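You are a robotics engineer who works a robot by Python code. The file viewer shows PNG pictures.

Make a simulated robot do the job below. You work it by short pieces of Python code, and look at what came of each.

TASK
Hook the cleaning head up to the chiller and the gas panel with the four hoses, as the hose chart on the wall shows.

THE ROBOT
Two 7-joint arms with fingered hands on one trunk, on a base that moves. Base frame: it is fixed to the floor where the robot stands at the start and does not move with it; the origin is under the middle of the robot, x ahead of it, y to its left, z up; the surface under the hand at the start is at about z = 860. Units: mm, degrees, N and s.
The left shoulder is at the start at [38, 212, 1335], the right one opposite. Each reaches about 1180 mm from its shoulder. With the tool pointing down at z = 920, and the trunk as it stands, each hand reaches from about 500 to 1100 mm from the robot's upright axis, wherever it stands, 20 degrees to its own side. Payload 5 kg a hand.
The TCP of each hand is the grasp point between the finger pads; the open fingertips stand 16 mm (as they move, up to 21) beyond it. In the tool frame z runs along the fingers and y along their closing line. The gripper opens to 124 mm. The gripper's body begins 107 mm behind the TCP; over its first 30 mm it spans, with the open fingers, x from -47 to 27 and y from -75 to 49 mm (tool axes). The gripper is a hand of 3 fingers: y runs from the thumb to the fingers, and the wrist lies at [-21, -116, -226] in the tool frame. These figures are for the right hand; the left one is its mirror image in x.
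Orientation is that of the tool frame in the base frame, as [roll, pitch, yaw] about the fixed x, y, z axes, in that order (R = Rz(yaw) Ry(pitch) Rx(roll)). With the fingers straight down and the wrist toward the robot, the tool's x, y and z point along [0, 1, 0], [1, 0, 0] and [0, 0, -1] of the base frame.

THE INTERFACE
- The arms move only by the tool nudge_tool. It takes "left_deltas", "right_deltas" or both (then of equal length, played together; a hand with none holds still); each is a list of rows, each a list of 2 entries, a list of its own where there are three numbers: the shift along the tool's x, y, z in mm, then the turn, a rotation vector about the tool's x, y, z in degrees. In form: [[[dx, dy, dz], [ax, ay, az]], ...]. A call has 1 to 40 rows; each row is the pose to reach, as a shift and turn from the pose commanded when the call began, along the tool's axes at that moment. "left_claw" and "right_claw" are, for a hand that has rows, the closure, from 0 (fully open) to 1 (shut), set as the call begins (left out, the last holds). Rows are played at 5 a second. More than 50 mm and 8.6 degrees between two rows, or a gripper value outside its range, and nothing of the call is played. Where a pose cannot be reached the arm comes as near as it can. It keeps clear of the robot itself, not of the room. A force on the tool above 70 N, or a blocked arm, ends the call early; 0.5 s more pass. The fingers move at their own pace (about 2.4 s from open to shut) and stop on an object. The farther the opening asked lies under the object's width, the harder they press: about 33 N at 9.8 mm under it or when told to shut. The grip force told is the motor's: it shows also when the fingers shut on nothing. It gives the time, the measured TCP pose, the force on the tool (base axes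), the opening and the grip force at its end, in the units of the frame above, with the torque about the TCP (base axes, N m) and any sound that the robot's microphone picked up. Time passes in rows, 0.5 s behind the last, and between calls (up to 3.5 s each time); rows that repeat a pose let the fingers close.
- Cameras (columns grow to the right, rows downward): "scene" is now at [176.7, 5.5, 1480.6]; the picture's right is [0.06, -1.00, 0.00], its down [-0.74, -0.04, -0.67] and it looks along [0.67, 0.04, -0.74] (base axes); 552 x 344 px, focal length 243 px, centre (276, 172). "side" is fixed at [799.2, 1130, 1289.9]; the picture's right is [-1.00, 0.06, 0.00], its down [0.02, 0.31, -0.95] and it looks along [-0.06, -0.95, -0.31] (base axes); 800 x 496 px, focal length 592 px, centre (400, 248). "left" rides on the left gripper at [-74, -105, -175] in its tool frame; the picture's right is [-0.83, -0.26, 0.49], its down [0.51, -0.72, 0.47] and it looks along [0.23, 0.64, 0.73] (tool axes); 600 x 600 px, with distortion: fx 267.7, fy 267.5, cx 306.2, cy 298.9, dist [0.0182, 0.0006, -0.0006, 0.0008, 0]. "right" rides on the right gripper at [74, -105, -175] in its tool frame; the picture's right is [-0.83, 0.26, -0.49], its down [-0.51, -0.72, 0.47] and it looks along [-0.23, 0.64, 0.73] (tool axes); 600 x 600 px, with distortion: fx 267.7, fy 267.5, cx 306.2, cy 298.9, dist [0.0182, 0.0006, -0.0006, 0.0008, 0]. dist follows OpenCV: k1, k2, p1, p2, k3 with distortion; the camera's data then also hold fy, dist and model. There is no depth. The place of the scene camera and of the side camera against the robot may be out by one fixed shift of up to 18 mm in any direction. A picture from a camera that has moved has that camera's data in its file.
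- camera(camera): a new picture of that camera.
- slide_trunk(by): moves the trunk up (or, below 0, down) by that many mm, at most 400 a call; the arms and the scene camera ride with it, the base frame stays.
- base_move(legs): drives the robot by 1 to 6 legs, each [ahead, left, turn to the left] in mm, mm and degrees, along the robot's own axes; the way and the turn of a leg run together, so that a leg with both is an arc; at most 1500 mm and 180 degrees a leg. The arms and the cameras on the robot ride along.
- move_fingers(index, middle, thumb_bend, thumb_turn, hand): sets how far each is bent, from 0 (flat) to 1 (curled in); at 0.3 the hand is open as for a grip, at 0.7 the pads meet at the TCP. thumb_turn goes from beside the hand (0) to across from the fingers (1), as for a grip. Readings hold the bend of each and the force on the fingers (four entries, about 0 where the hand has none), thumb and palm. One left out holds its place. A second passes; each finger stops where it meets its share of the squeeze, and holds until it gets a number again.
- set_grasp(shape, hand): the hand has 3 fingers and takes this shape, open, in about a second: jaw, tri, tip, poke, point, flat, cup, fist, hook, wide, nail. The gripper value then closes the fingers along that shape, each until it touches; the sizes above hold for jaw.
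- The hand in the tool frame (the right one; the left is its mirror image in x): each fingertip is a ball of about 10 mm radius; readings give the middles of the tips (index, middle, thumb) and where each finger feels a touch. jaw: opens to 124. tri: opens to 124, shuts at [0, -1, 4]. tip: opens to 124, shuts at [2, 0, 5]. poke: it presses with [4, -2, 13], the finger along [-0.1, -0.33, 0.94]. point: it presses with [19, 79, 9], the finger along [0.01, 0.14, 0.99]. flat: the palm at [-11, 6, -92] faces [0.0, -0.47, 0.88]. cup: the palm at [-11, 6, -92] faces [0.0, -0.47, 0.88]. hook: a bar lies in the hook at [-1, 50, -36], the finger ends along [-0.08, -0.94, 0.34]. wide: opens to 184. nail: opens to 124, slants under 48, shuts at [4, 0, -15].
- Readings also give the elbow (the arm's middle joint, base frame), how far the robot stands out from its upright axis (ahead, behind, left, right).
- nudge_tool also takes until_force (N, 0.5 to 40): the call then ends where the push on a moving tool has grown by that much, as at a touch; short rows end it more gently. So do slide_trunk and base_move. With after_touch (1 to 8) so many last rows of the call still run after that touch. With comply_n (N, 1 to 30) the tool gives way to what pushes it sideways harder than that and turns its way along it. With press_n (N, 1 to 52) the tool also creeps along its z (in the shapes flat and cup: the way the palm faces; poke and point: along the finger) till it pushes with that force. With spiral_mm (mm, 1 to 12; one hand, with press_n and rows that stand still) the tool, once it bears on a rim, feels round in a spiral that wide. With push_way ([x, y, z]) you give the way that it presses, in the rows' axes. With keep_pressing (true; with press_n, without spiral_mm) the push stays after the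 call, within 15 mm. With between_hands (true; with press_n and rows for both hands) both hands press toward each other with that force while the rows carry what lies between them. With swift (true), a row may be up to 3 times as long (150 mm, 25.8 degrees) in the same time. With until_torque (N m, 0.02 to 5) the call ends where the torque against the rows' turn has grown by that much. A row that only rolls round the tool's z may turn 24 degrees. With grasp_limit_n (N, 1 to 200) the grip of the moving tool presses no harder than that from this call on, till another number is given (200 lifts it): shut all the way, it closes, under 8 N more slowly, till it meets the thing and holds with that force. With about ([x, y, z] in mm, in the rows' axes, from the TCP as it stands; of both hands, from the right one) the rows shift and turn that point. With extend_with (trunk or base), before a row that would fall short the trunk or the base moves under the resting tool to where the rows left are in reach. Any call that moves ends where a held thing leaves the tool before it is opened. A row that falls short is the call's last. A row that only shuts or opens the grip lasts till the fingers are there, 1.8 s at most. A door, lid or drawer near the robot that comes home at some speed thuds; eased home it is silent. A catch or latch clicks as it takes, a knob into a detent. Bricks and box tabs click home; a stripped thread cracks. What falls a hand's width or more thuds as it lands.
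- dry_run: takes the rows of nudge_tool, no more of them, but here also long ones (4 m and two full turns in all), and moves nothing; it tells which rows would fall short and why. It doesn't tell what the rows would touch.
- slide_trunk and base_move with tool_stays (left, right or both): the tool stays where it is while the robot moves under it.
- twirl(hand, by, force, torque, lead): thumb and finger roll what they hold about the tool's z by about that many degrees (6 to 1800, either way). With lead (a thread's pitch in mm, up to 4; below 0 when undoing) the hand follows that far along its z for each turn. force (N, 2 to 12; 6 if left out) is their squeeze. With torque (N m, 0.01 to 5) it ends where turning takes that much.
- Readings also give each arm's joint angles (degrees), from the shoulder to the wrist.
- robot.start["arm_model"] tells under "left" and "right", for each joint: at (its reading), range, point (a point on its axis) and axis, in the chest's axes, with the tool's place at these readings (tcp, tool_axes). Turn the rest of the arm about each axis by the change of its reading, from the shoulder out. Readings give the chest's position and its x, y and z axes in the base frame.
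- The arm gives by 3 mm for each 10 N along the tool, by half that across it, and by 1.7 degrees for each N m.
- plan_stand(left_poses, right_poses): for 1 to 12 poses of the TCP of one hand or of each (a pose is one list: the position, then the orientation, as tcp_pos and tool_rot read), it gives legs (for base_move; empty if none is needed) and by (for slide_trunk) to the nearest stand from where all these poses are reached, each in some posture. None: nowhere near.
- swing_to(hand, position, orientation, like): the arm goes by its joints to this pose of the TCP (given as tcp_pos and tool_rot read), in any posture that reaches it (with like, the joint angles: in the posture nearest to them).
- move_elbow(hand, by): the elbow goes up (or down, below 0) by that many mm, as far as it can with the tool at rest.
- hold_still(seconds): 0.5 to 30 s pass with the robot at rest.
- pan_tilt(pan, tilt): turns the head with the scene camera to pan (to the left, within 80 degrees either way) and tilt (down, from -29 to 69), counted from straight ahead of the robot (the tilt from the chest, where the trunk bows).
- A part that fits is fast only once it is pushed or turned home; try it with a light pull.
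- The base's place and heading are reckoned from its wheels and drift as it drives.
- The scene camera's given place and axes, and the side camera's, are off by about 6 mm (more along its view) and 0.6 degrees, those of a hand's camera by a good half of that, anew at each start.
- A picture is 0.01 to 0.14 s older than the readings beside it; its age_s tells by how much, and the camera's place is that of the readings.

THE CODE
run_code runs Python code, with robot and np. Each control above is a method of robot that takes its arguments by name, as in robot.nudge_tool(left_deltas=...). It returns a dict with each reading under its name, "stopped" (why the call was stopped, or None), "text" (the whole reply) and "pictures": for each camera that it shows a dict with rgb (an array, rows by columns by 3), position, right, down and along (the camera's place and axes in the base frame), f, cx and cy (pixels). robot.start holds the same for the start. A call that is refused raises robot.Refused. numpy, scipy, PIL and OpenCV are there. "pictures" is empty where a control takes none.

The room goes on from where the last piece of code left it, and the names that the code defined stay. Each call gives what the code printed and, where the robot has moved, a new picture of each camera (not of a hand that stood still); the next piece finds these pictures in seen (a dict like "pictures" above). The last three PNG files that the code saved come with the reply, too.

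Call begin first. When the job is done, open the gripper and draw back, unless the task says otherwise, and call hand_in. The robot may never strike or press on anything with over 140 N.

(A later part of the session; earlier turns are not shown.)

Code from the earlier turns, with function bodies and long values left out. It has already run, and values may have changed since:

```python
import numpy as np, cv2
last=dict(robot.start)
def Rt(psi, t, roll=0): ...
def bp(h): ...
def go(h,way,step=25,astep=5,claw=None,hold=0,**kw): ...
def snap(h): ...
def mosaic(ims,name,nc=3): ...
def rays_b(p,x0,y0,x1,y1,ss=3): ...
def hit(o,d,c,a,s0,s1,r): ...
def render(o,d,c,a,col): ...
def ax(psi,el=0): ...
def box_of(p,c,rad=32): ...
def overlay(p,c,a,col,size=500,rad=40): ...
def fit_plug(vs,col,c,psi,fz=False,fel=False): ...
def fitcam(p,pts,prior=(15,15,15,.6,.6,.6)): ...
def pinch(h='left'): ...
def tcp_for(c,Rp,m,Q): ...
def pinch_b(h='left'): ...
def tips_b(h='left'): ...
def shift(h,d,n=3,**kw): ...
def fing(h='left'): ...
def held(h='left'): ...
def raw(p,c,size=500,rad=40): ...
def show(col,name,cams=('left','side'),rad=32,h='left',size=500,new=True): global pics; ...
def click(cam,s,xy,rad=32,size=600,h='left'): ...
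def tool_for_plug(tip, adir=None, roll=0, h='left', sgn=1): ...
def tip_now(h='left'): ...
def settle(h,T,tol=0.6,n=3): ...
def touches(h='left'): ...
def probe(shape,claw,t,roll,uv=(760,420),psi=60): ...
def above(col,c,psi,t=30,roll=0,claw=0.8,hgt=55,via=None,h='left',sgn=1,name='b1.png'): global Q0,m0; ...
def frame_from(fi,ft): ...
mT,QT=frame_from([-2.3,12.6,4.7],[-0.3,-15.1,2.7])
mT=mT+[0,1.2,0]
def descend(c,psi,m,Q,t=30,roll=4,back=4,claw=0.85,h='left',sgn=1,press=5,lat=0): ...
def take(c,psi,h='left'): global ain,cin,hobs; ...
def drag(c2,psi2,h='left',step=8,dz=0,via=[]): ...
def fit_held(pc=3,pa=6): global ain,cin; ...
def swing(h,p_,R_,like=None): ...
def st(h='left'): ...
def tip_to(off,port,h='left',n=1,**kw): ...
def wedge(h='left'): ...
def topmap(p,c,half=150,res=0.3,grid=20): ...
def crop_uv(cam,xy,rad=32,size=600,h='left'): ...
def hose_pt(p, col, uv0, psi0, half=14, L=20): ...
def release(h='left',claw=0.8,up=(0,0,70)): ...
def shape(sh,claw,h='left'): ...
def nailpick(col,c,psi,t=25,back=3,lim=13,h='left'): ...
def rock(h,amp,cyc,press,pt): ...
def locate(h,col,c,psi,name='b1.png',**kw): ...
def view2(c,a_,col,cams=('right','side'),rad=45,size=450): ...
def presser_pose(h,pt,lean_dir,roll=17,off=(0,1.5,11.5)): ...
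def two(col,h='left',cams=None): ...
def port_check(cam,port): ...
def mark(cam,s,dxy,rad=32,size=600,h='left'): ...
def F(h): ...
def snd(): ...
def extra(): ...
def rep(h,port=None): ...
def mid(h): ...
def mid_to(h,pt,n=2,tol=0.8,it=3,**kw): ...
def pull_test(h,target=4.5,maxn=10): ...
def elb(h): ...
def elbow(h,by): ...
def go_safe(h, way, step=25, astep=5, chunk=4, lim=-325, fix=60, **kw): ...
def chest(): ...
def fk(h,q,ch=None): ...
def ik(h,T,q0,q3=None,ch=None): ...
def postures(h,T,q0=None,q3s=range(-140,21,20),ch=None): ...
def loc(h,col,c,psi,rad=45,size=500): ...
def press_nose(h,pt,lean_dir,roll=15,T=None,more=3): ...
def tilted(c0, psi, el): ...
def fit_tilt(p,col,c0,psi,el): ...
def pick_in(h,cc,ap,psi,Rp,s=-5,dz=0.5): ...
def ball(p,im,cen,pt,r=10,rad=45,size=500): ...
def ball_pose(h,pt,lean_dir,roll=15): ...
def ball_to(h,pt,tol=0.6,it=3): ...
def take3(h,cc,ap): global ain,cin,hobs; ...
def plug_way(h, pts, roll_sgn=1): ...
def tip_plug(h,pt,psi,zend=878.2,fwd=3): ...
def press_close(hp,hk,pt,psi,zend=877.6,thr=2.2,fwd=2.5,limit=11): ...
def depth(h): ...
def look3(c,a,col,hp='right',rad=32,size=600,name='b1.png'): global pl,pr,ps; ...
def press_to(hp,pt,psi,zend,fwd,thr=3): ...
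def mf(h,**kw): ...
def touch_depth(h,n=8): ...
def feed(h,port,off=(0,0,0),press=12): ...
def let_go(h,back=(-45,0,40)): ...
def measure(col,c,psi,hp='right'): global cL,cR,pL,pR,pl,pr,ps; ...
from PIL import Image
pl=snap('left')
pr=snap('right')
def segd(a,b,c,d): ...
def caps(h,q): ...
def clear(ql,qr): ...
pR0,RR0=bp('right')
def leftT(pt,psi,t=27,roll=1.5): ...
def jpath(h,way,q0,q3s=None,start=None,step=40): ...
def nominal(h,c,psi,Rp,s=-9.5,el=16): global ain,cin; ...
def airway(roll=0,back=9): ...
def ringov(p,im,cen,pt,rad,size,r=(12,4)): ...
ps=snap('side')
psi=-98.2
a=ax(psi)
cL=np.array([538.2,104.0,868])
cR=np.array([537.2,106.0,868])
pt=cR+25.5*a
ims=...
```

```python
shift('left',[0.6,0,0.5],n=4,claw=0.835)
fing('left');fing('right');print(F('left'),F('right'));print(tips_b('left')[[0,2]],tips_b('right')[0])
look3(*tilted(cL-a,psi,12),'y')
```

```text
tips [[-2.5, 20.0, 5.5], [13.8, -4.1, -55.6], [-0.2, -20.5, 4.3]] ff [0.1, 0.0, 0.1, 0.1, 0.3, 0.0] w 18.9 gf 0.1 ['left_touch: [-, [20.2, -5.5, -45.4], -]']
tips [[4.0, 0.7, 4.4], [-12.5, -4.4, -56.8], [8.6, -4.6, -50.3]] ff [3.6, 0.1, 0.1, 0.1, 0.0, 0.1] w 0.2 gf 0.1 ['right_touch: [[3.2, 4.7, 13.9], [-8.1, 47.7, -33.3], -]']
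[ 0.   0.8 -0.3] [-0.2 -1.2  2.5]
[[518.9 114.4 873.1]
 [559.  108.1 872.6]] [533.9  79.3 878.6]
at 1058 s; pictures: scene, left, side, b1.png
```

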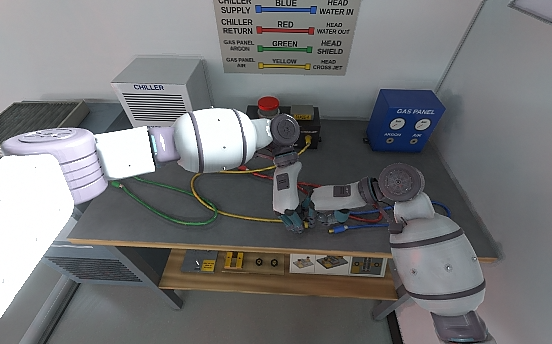

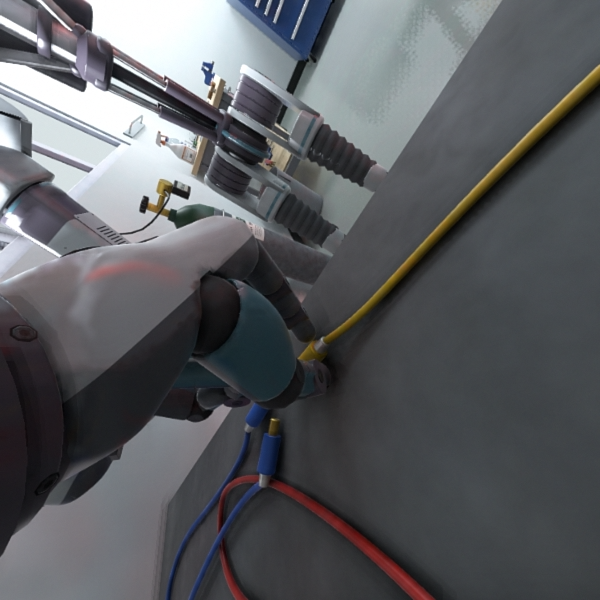

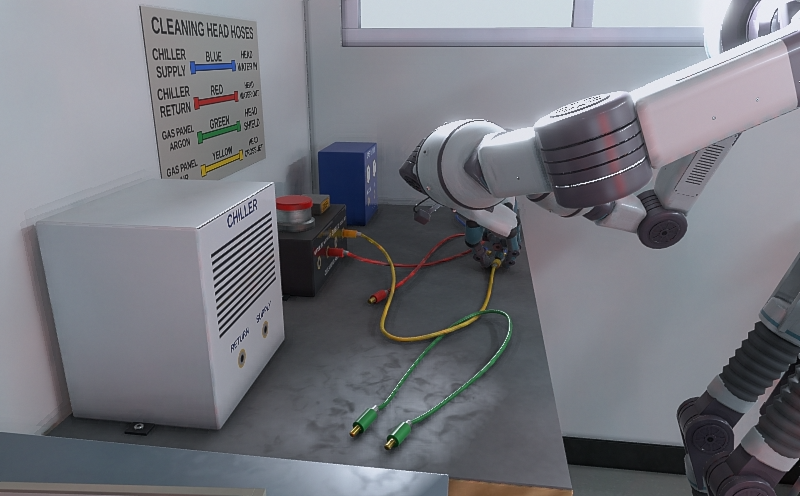

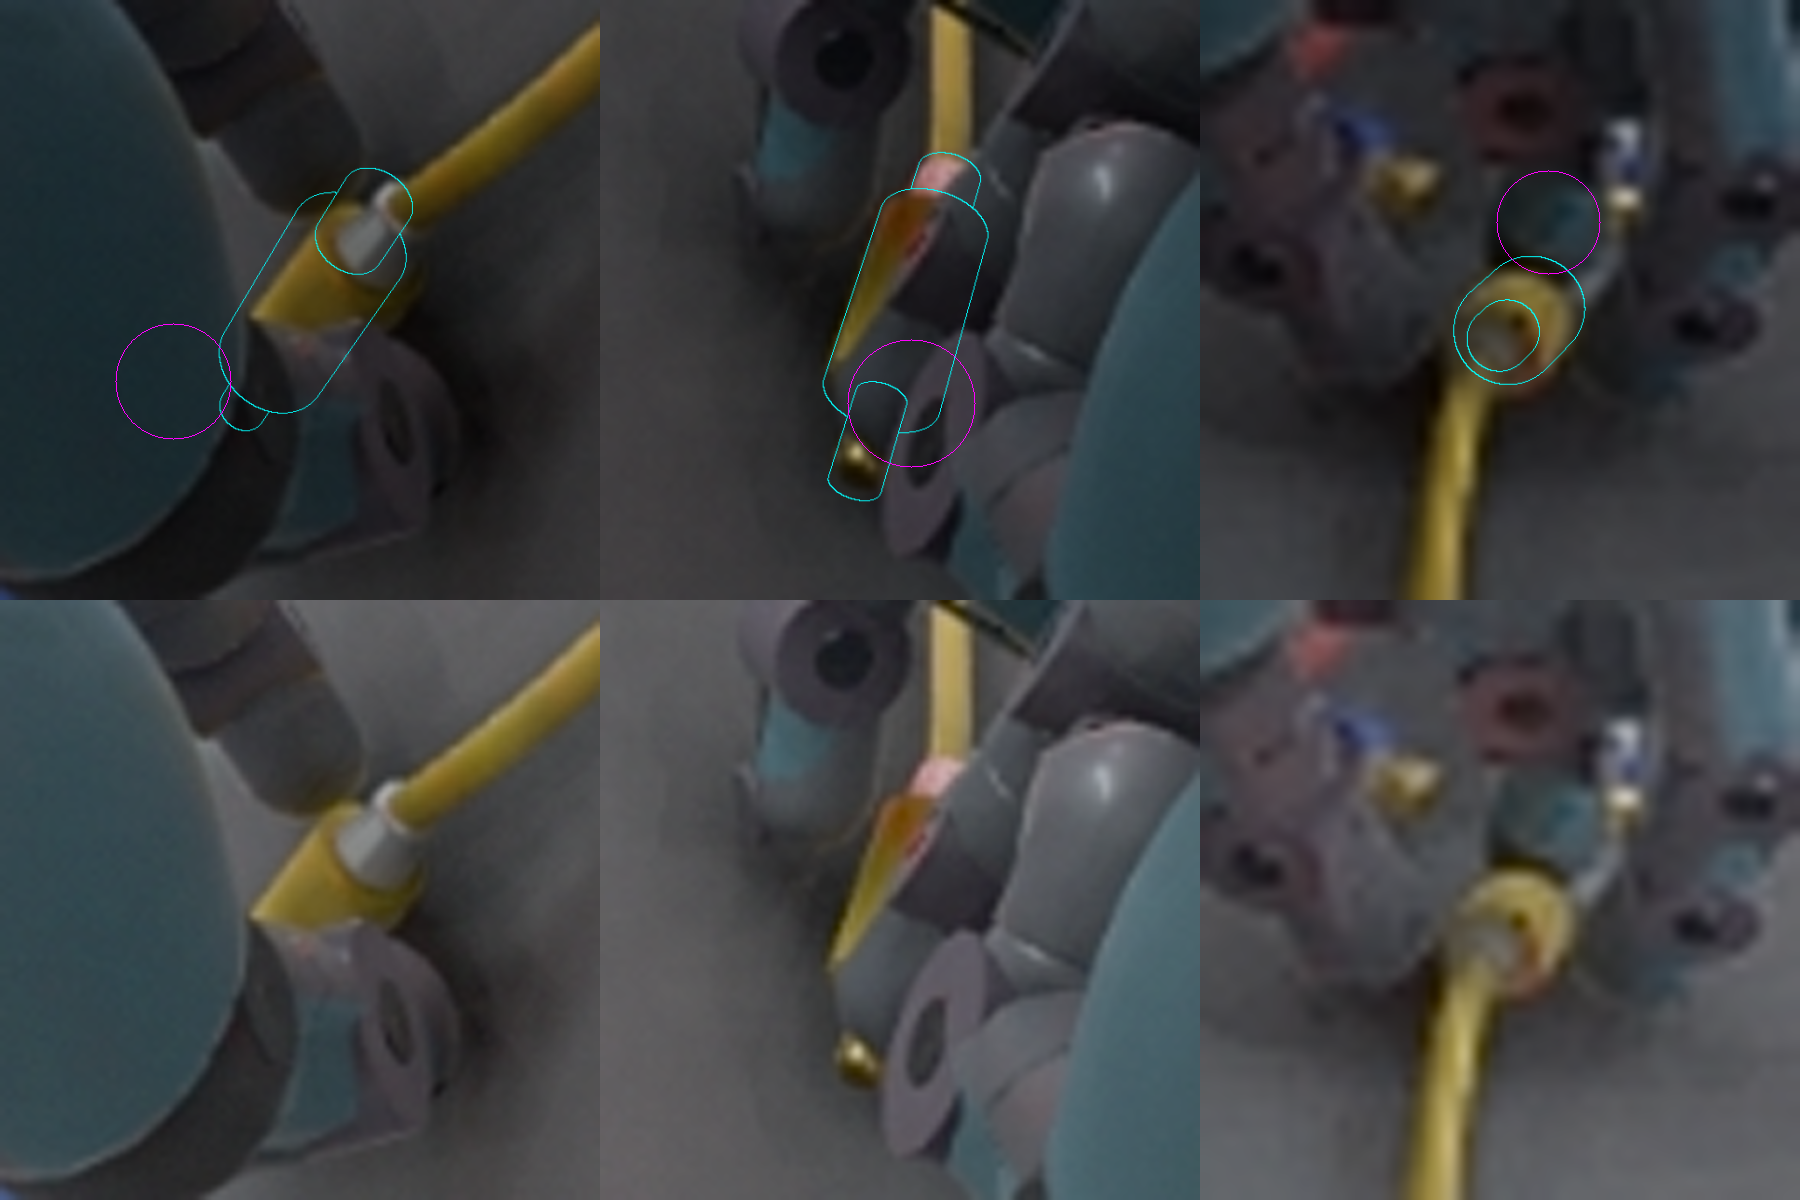

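```python
shift('right',[0,0.3,-1.0],n=2,step=0.5)
fing('right');print(F('left'),F('right'));print(tips_b('left')[[0,2]],tips_b('right')[0])
look3(*tilted(cL-a,psi,15),'y')
```

```text
tips [[4.6, -2.5, 3.4], [-12.5, -4.4, -56.8], [9.1, -4.9, -50.7]] ff [1.9, 0.0, 0.0, 0.1, 0.1, 0.0] w 0.2 gf 0.2 ['right_touch: [[0.7, 0.9, 13.2], [-8.0, 48.6, -33.2], -]']
[-1.9  1.6 -0.1] [ 1.3 -2.8  1.2]
[[519.6 114.4 873.2]
 [559.7 108.2 872.8]] [531.7  77.  877.6]
at 1062 s; pictures: scene, side, b1.png
```

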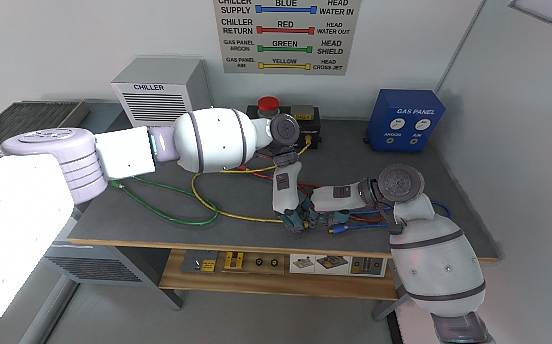

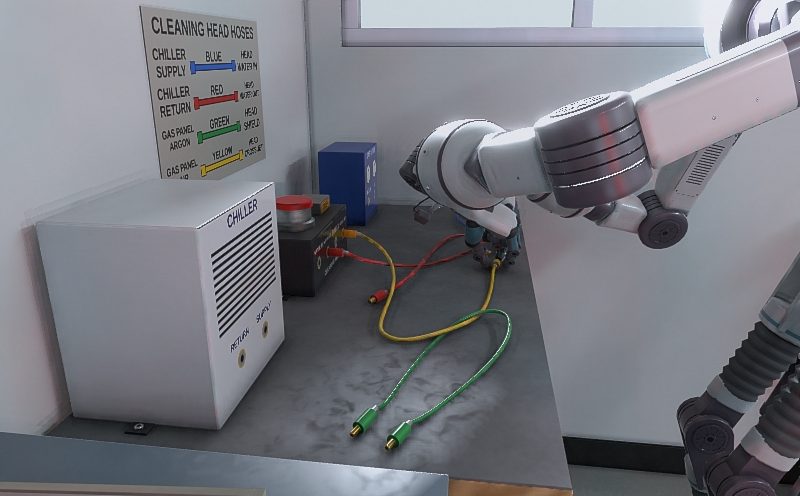

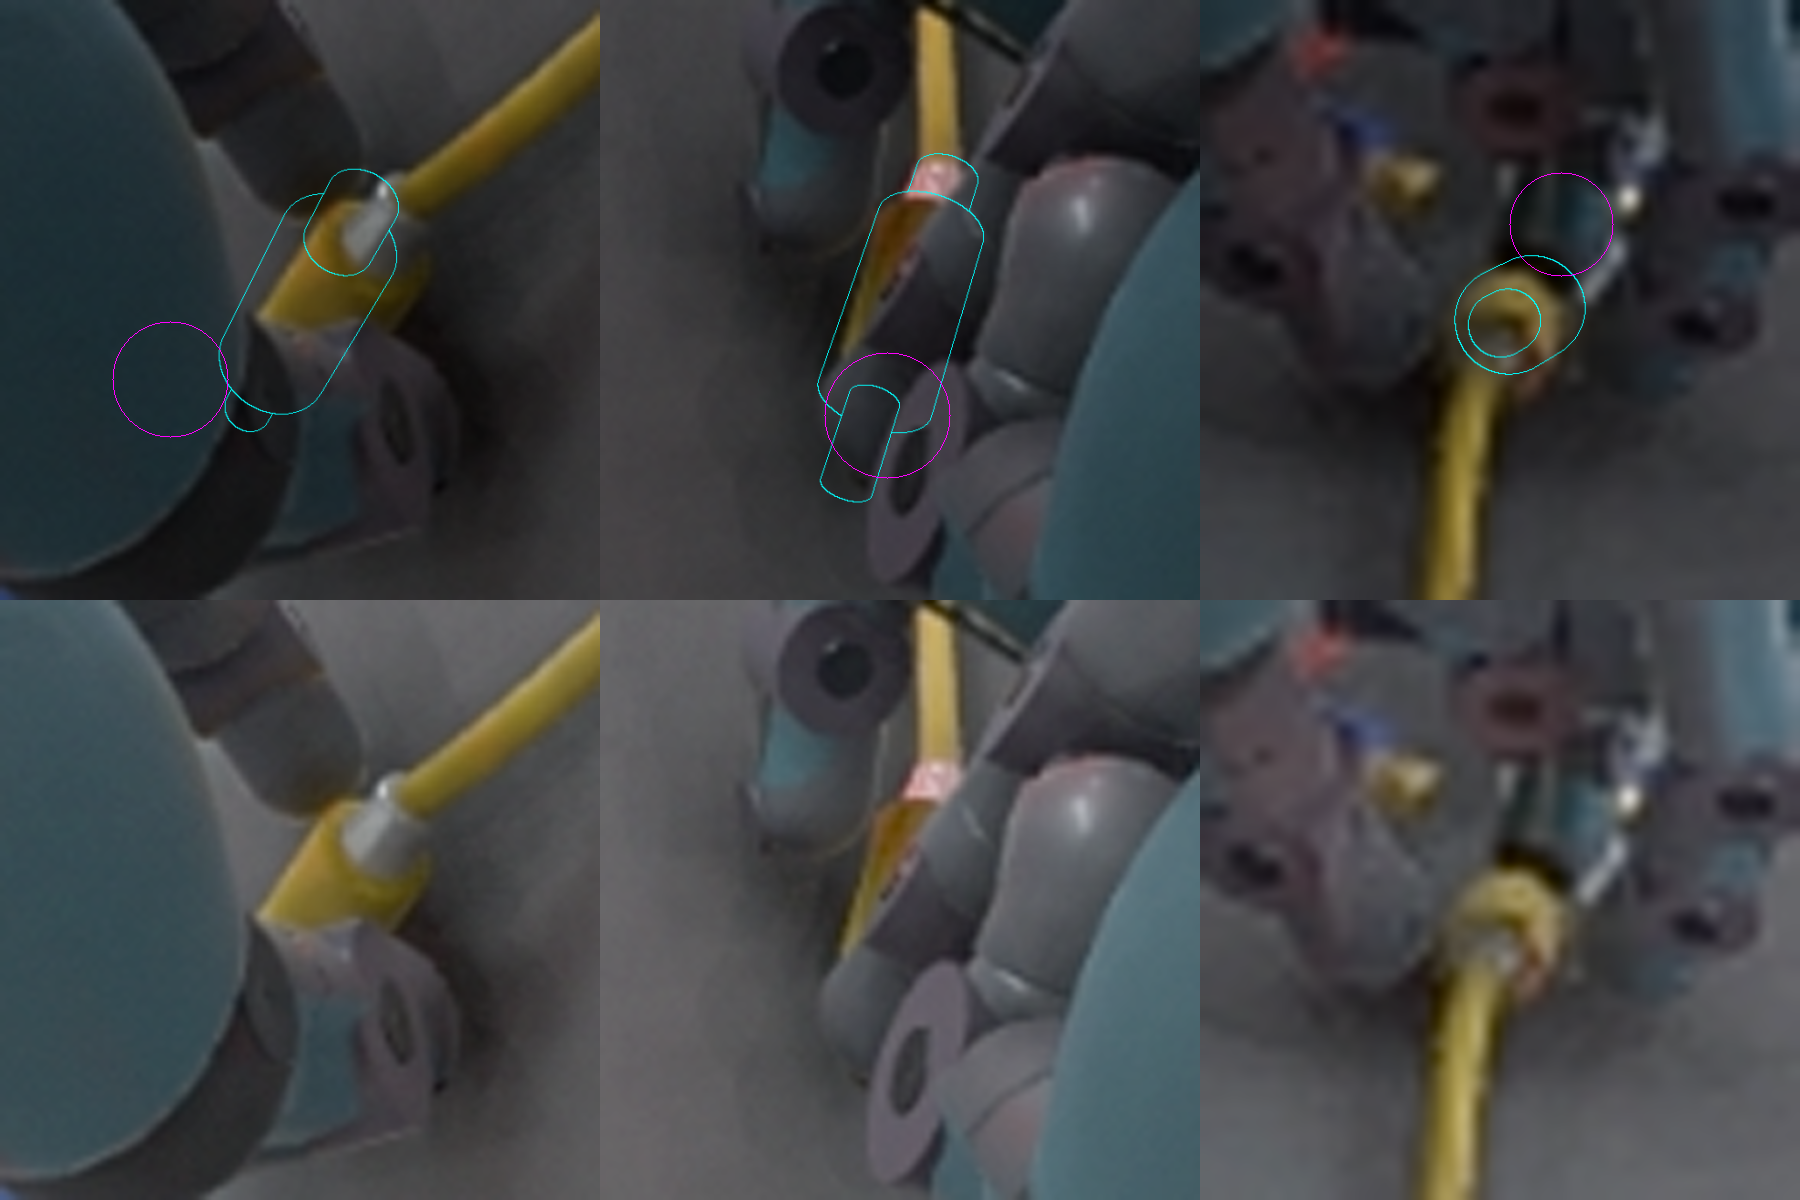

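```python
shift('left',[0,0,0],claw=1.0,grasp_limit_n=14,n=1)
fing('left');fing('right');print(F('left'),F('right'));print(tips_b('left')[[0,2]],tips_b('right')[0],last['clock'])
cc,ap=tilted(cL-2.5*a,psi,12);take3('left',cc,ap);depth('left')
look3(cc,ap,'y')
```

```text
tips [[-3.4, 14.4, 5.2], [12.5, -2.4, -66.2], [-0.3, -15.9, 2.9]] ff [8.6, 0.0, 0.0, 0.0, 9.3, 0.0] w 11.2 gf 9.8 ['left_touch: [[-3.8, 8.1, 4.6], [21.3, -7.3, -44.7], [-0.8, -8.2, 6.4]]']
tips [[4.1, 2.1, 3.7], [-12.5, -4.4, -56.8], [8.4, -4.1, -50.3]] ff [2.4, 0.0, 0.0, 0.0, 0.0, 0.0] w 0.2 gf 0.1 ['right_touch: [[0.8, 5.5, 13.3], [-7.9, 47.8, -32.2], -]']
[-2.  -0.4  0.3] [ 1.8 -2.7  4.3]
[[525.2 114.6 872.2]
 [555.3 109.3 873.8]] [532.8  80.6 879.4] 1063.8
cin [4.  0.2 9.4] [0.778, 0.013, 0.628]
pinch at s=-7.9, axis outward of tip centres by 0.4
at 1064 s; pictures: scene, left, side, b1.png
```

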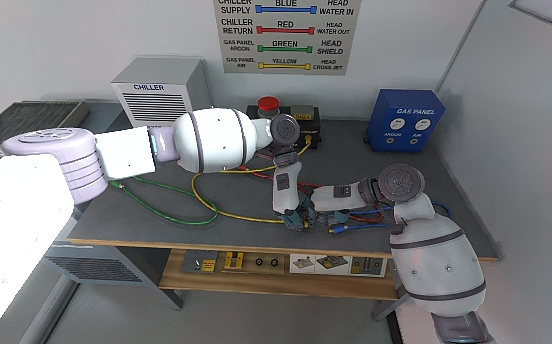

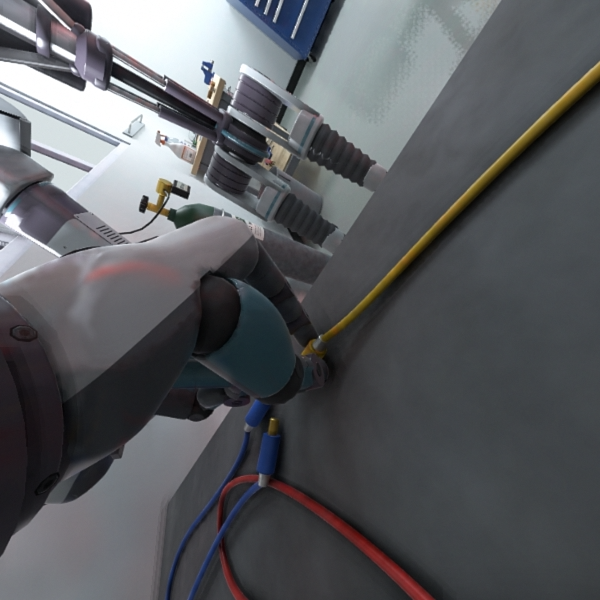

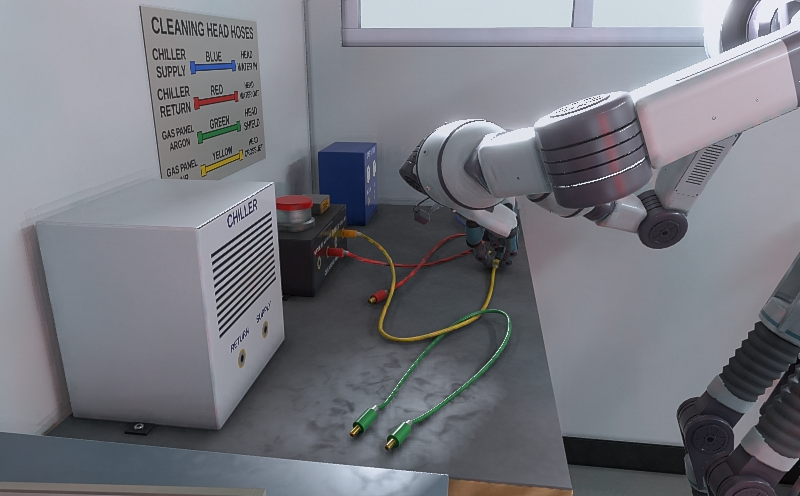

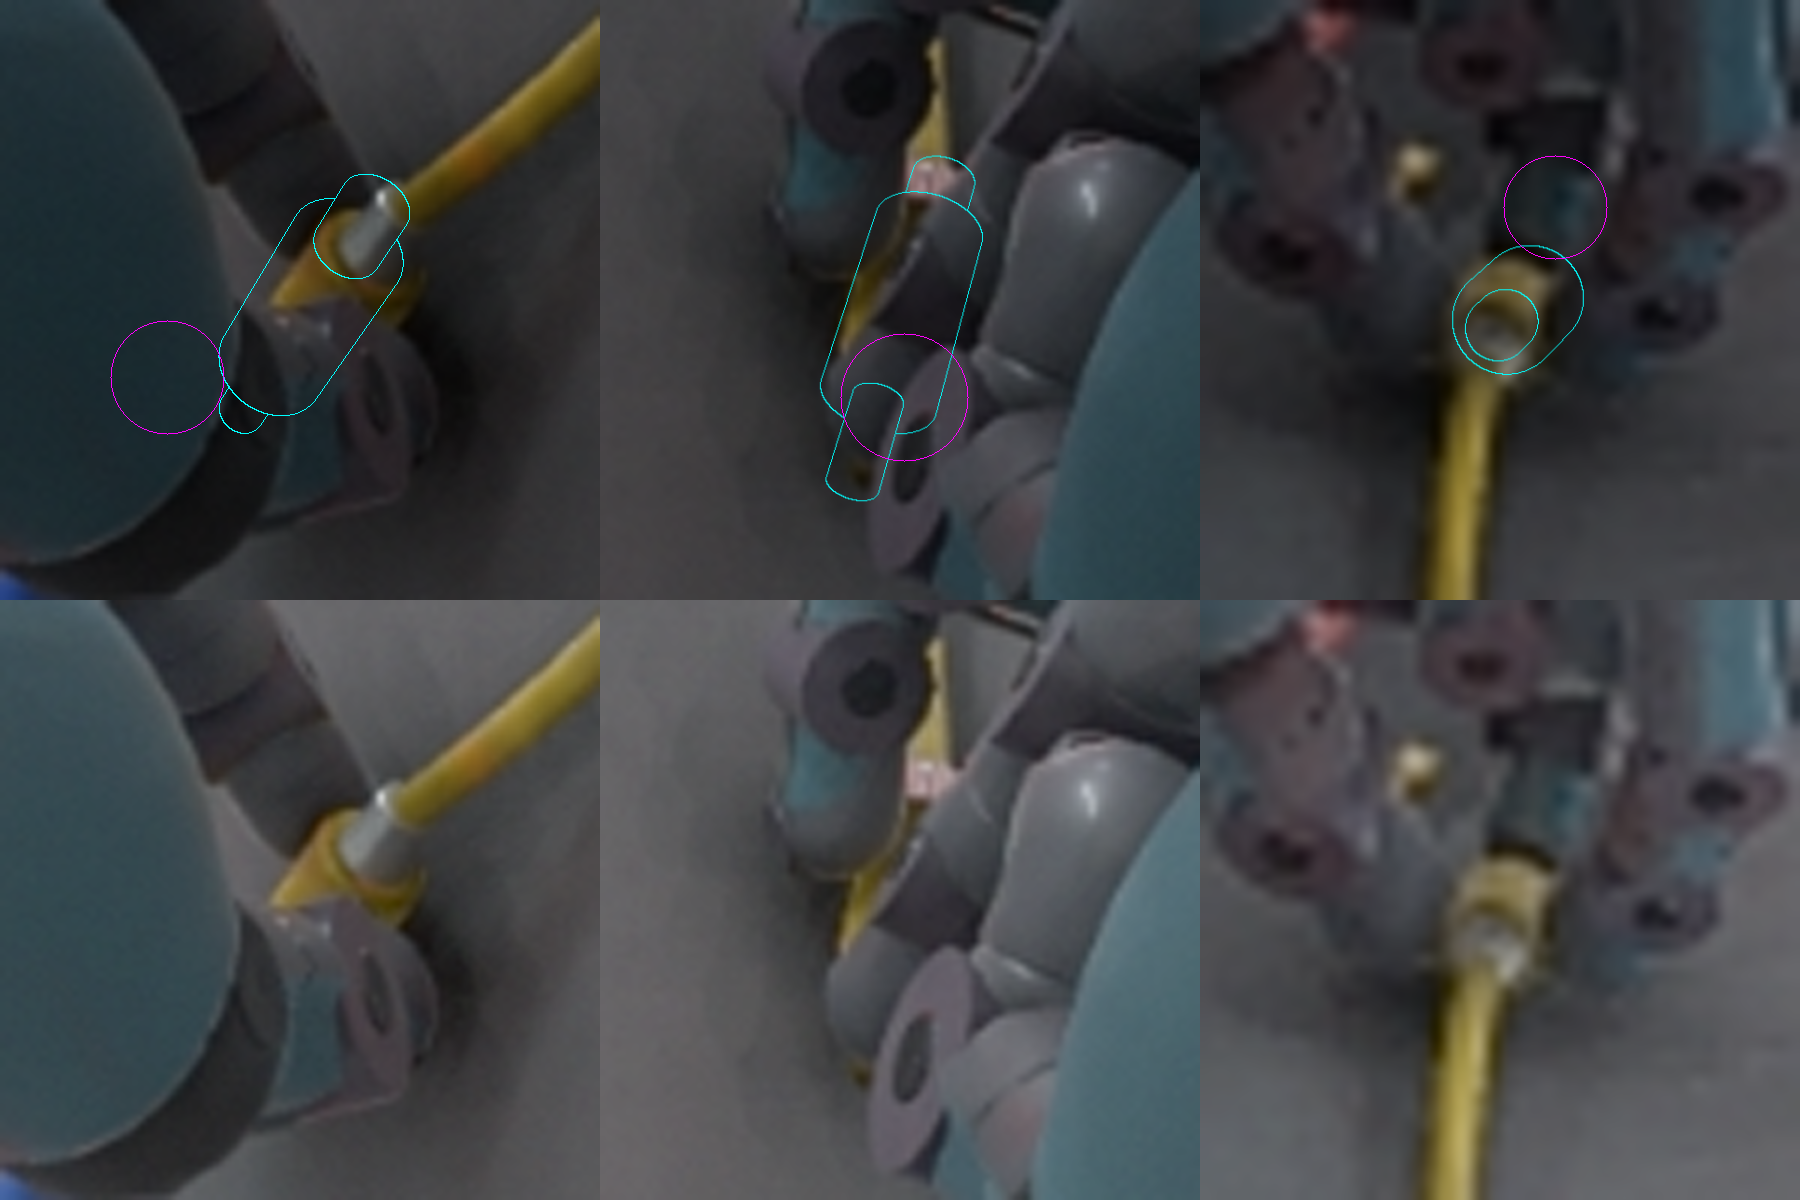

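```python
cc,ap=tilted(cL-2.8*a,psi,10);take3('left',cc,ap);depth('left')
pr_,Rr_=bp('right')
go('right',[(pr_+[0,-14,14],Rr_),(pR0+[-25,-5,22],RR0),(pR0+[-160,0,22],RR0)],step=35);st('right');fing('left')
W=plug_way('left',[((536,72,890),-98,-10,0),((570,20,903),-85,-5,0),((660,-80,903),-62,0,0),((770,-215,903),-35,0,0)],1)
go('left',W,step=28,astep=6);st('left');fing('left')
show('y','b1.png',('left','side','scene'),rad=32,h='left',size=600)
```

```text
cin [3.2 0.2 9.5] [0.799, 0.015, 0.601]
pinch at s=-7.3, axis outward of tip centres by 1.2
right uvz [373.   65.7 927.8] F [-0.7 -0.4  0. ] w 0.2 gf 0.0 elb [  17. -254.  892.] j [10, 24, -6, 137, 68, -89, -44] t 1066.3
tips [[-2.9, 15.0, 5.0], [13.2, -2.2, -70.0], [-0.8, -15.9, 4.4]] ff [5.7, 0.0, 0.1, 0.0, 5.6, 0.0] w 9.6 gf 6.0 ['left_touch: [[-2.0, 6.9, 6.1], -, [-0.4, -8.2, 6.4]]']
left uvz [ 739.1 -195.8  909.9] F [ 0.1  0.8 -0.2] w 9.5 gf 7.4 elb [ 487.  342. 1182.] j [88, 2, -90, 65, 102, -36, -89] t 1069.9
tips [[-3.2, 11.6, 5.3], [13.2, -2.2, -70.0], [-0.6, -15.2, 3.3]] ff [9.6, 0.0, 0.0, 0.0, 10.4, 0.1] w 9.5 gf 7.4 ['left_touch: [[-2.6, 6.5, 6.3], -, [-2.9, -8.3, 6.4]]']
{'left': (258, 307, 356, 405), 'side': (397, 189, 433, 225), 'scene': (380, 152, 406, 178)}
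at 1070 s; pictures: scene, right, left, side, b1.png
```

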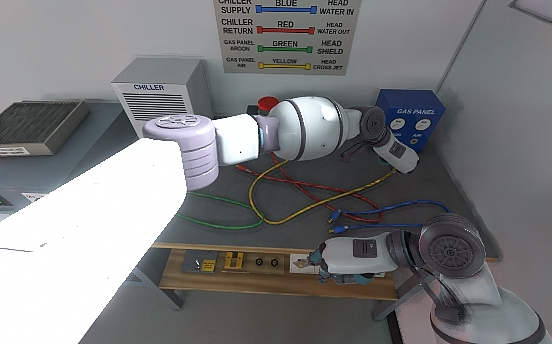

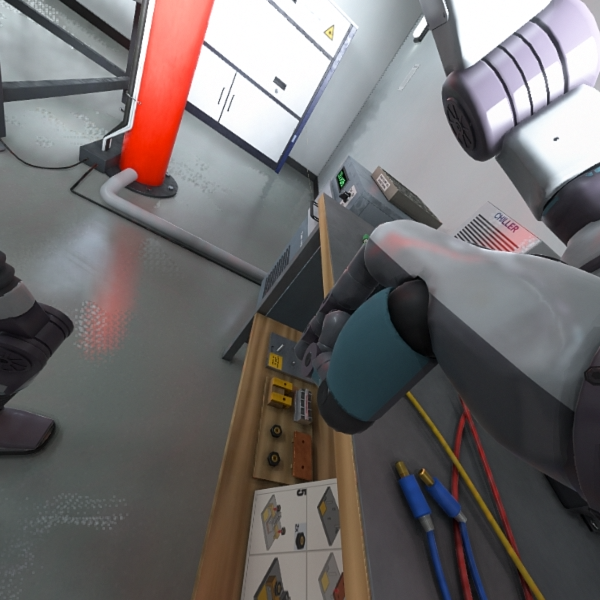

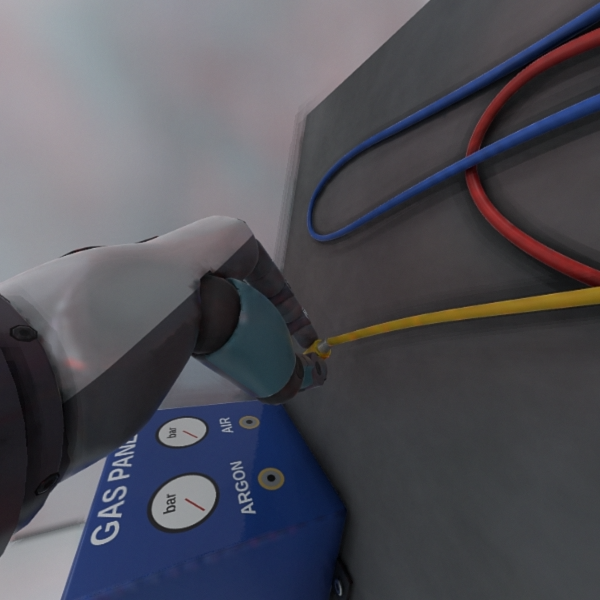

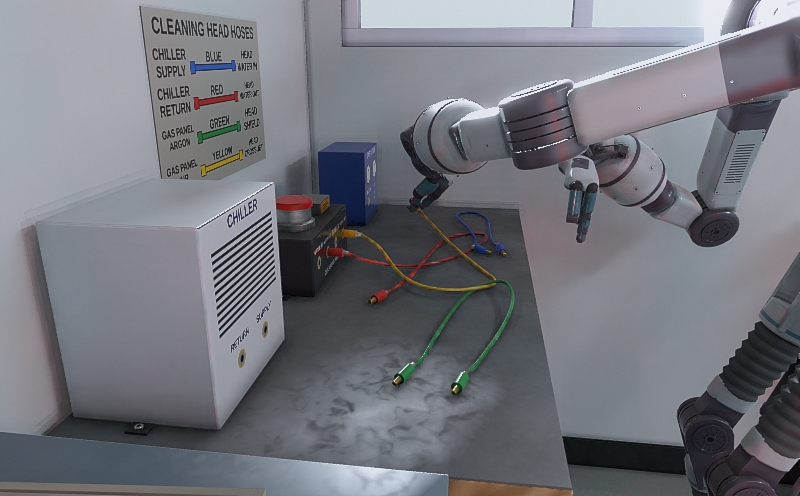

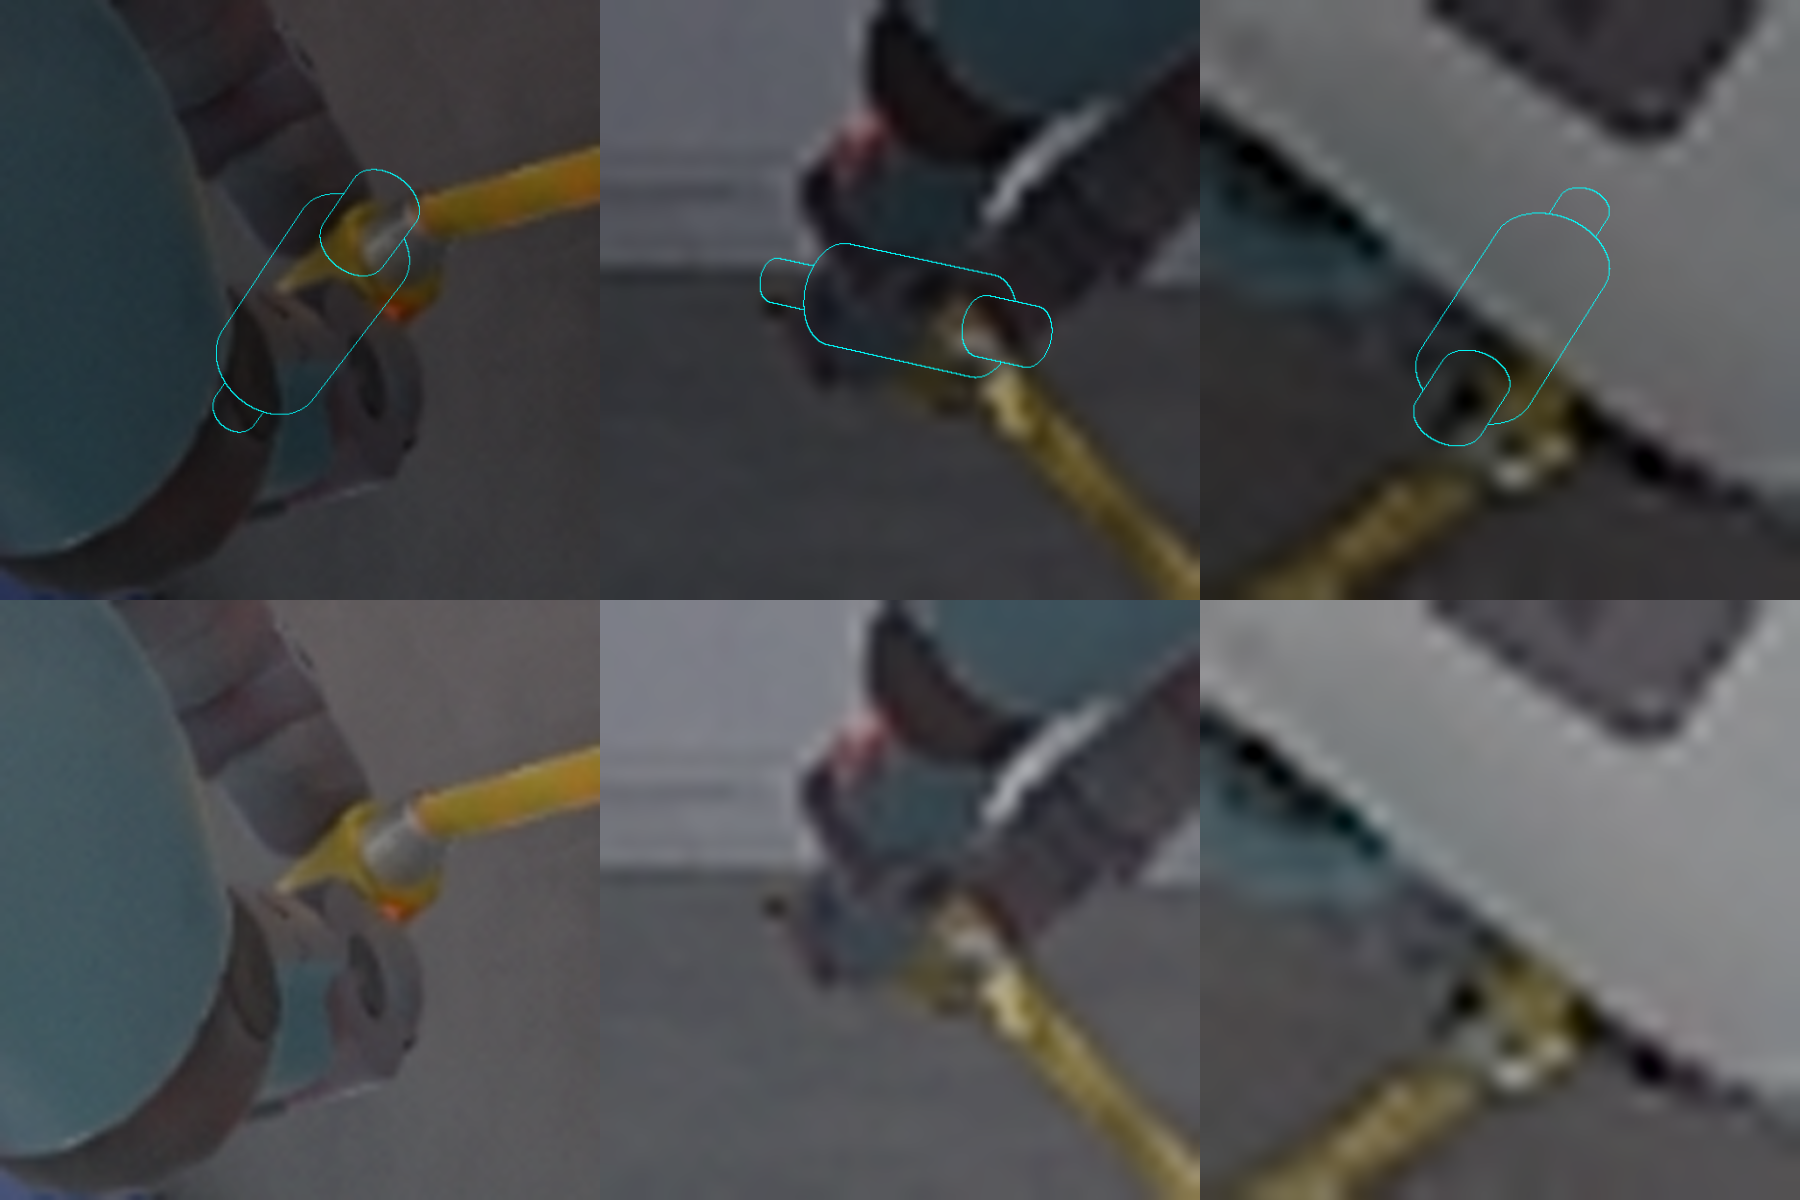

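```python
m_=mid('left');T=tcp_for([m_[0]-6,m_[1]+10,876],Rt(-48,32,1.5),mT,QT)
go('left',[T],step=12,astep=4,hold=1);st('left');fing('left');print(tips_b('left')[[0,2]])
pl=snap('left');pc=snap('scene')
Image.fromarray(np.hstack([topmap(pl,[680,-170,864],200,0.5),topmap(pc,[680,-170,864],200,0.5)])).save('b1.png')
```

```text
STOPPED stopped in row 3 (left hand): the held thing left the tool; the commanded pose is now the measured one
left uvz [ 735.6 -189.3  899. ] F [ 0.1  0.6 -0.2] w 0.0 gf 7.0 elb [ 480.  338. 1164.] j [85, 1, -86, 60, 107, -43, -99] t 1071.2
tips [[-3.1, 8.2, 5.9], [12.9, -3.8, -56.9], [-0.1, -9.7, 3.9]] ff [0.1, 0.0, 0.0, 0.0, 0.0, 0.1] w 0.0 gf 7.0 []
[[ 731.  -196.3  892.6]
 [ 743.3 -183.2  895.5]]
at 1071 s; pictures: scene, left, side, b1.png
```

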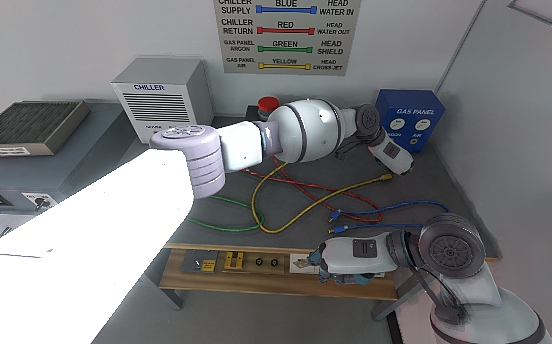

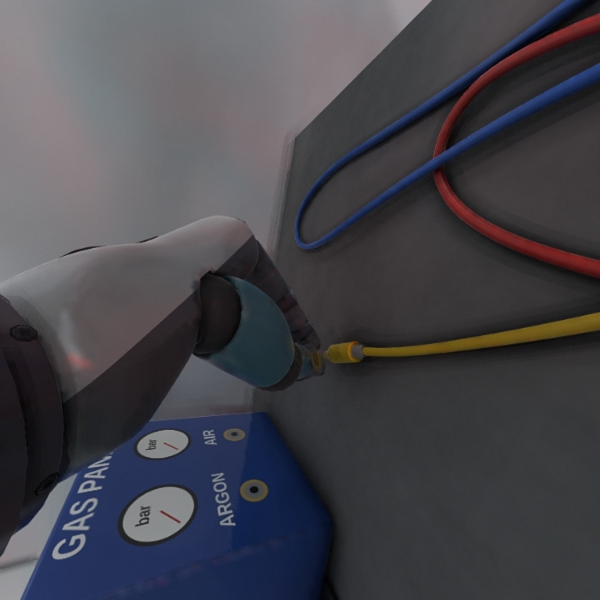

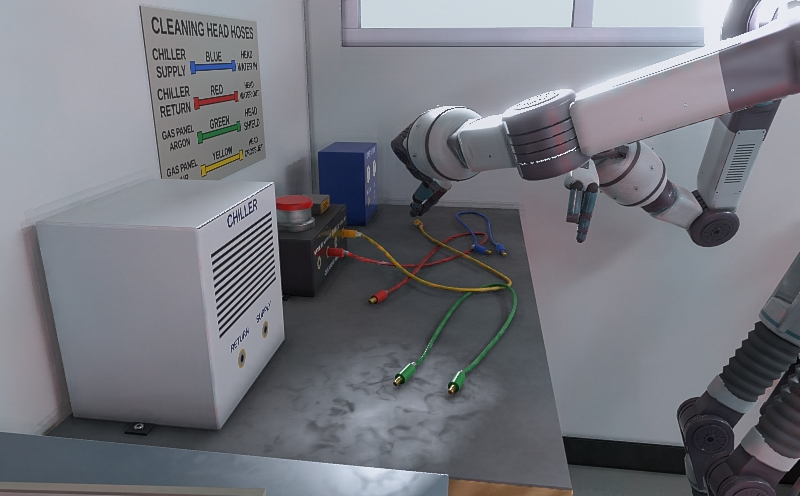

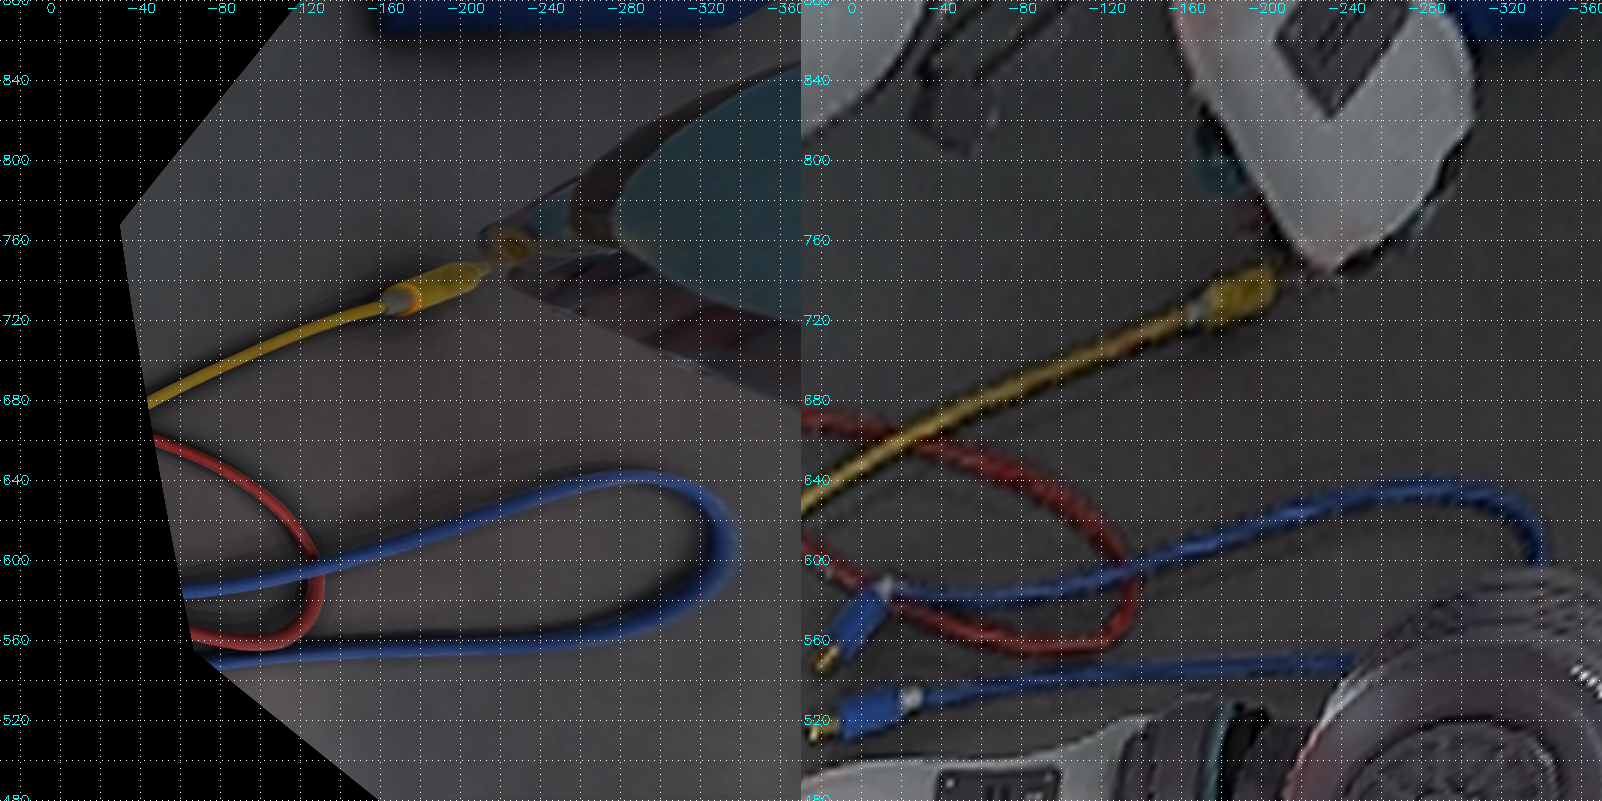

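```python
shift('left',[0,0,8],n=2,claw=0.84,grasp_limit_n=6)
c,psi,im=loc('left','y',[736,-190],-68)
c,psi,im=loc('left','y',c,psi);Image.fromarray(im).save('b1.png')
```

```text
left sees [ 736.  -178.8  868. ] -69.4 0.252
left sees [ 736.  -178.8  868. ] -69.4 0.253
at 1072 s; pictures: scene, left, side, b1.png
```

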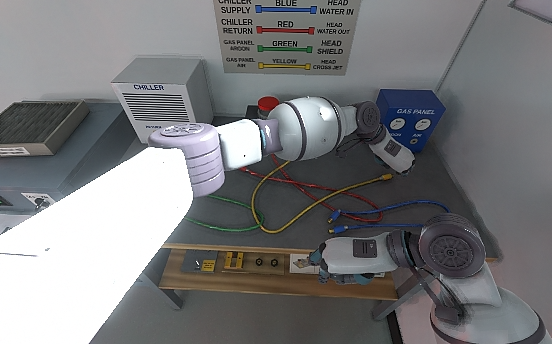

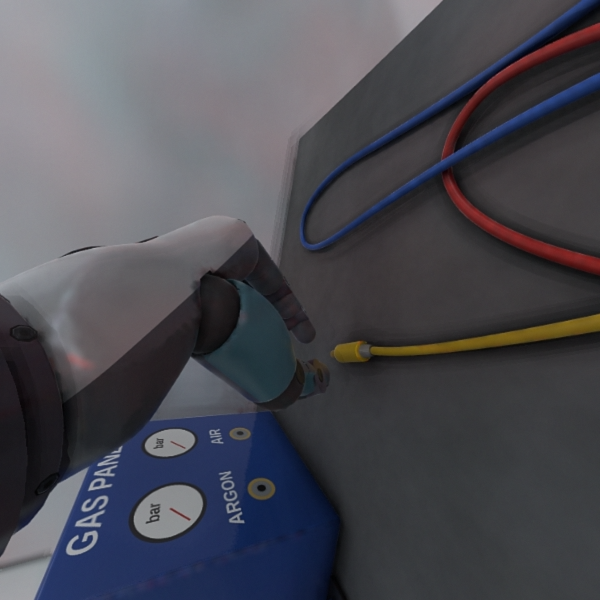

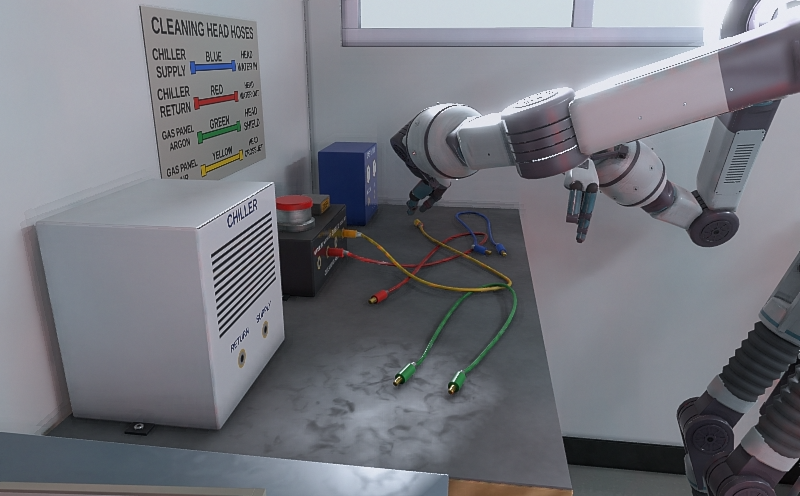

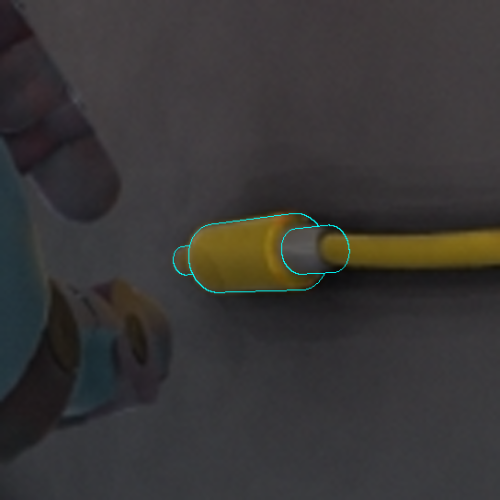

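```python
c=np.array([736.3,-180,868.]);
descend(c,psi,mT,QT,t=27,roll=1.5,back=2,claw=0.84,h='left',press=2.5)
shift('left',[0,0,0],n=4,claw=1.0,grasp_limit_n=6);fing('left');take(c,psi,'left')
drag((722,-95),-60,'left',step=10,dz=1.5)
```

```text
err [-1.5  1.2  0.9] 0.17
err [-3.8  2.1  7.8] 0.13
left uvz [ 730.4 -175.6  884.8] F [-0.  -0.4  0.3] w 19.2 gf 0.0 elb [ 442.  153. 1205.] j [88, -21, -79, 10, 117, -85, -141] t 1078.9
tips [[-1.4, 20.3, 5.3], [12.9, -3.8, -56.9], [-0.9, -21.0, 2.6]] ff [0.0, 0.0, 0.1, 0.1, 0.0, 0.1] w 19.2 gf 0.0 []
[[ 711.8 -184.5  880.9]
 [ 749.7 -168.   880.6]]
tips [[-4.2, 6.7, 6.2], [13.3, -2.6, -66.3], [0.2, -11.3, 3.1]] ff [4.2, 0.1, 0.1, 0.0, 4.3, 0.0] w 0.0 gf 5.1 ['left_touch: [[-5.4, 0.9, 10.1], -, [-2.8, -7.6, 10.7]]']
cin [-2.4 -3.5 17.8] [0.89, 0.033, 0.454]
left uvz [717.3 -91.8 886.1] F [ 0.7 -0.6  3. ] w 0.0 gf 5.1 elb [ 479.  363. 1163.] j [85, 4, -83, 54, 118, -69, -119] t 1083.3
tips [[-4.0, 5.7, 5.1], [13.4, -4.3, -67.6], [0.6, -10.0, 2.7]] ff [2.8, 0.1, 0.0, 0.1, 4.0, 0.0] w 0.0 gf 5.1 ['left_touch: [[-4.9, -1.1, 7.9], -, [-3.1, -6.5, 9.4]]']
at 1083 s; pictures: scene, left, side
```

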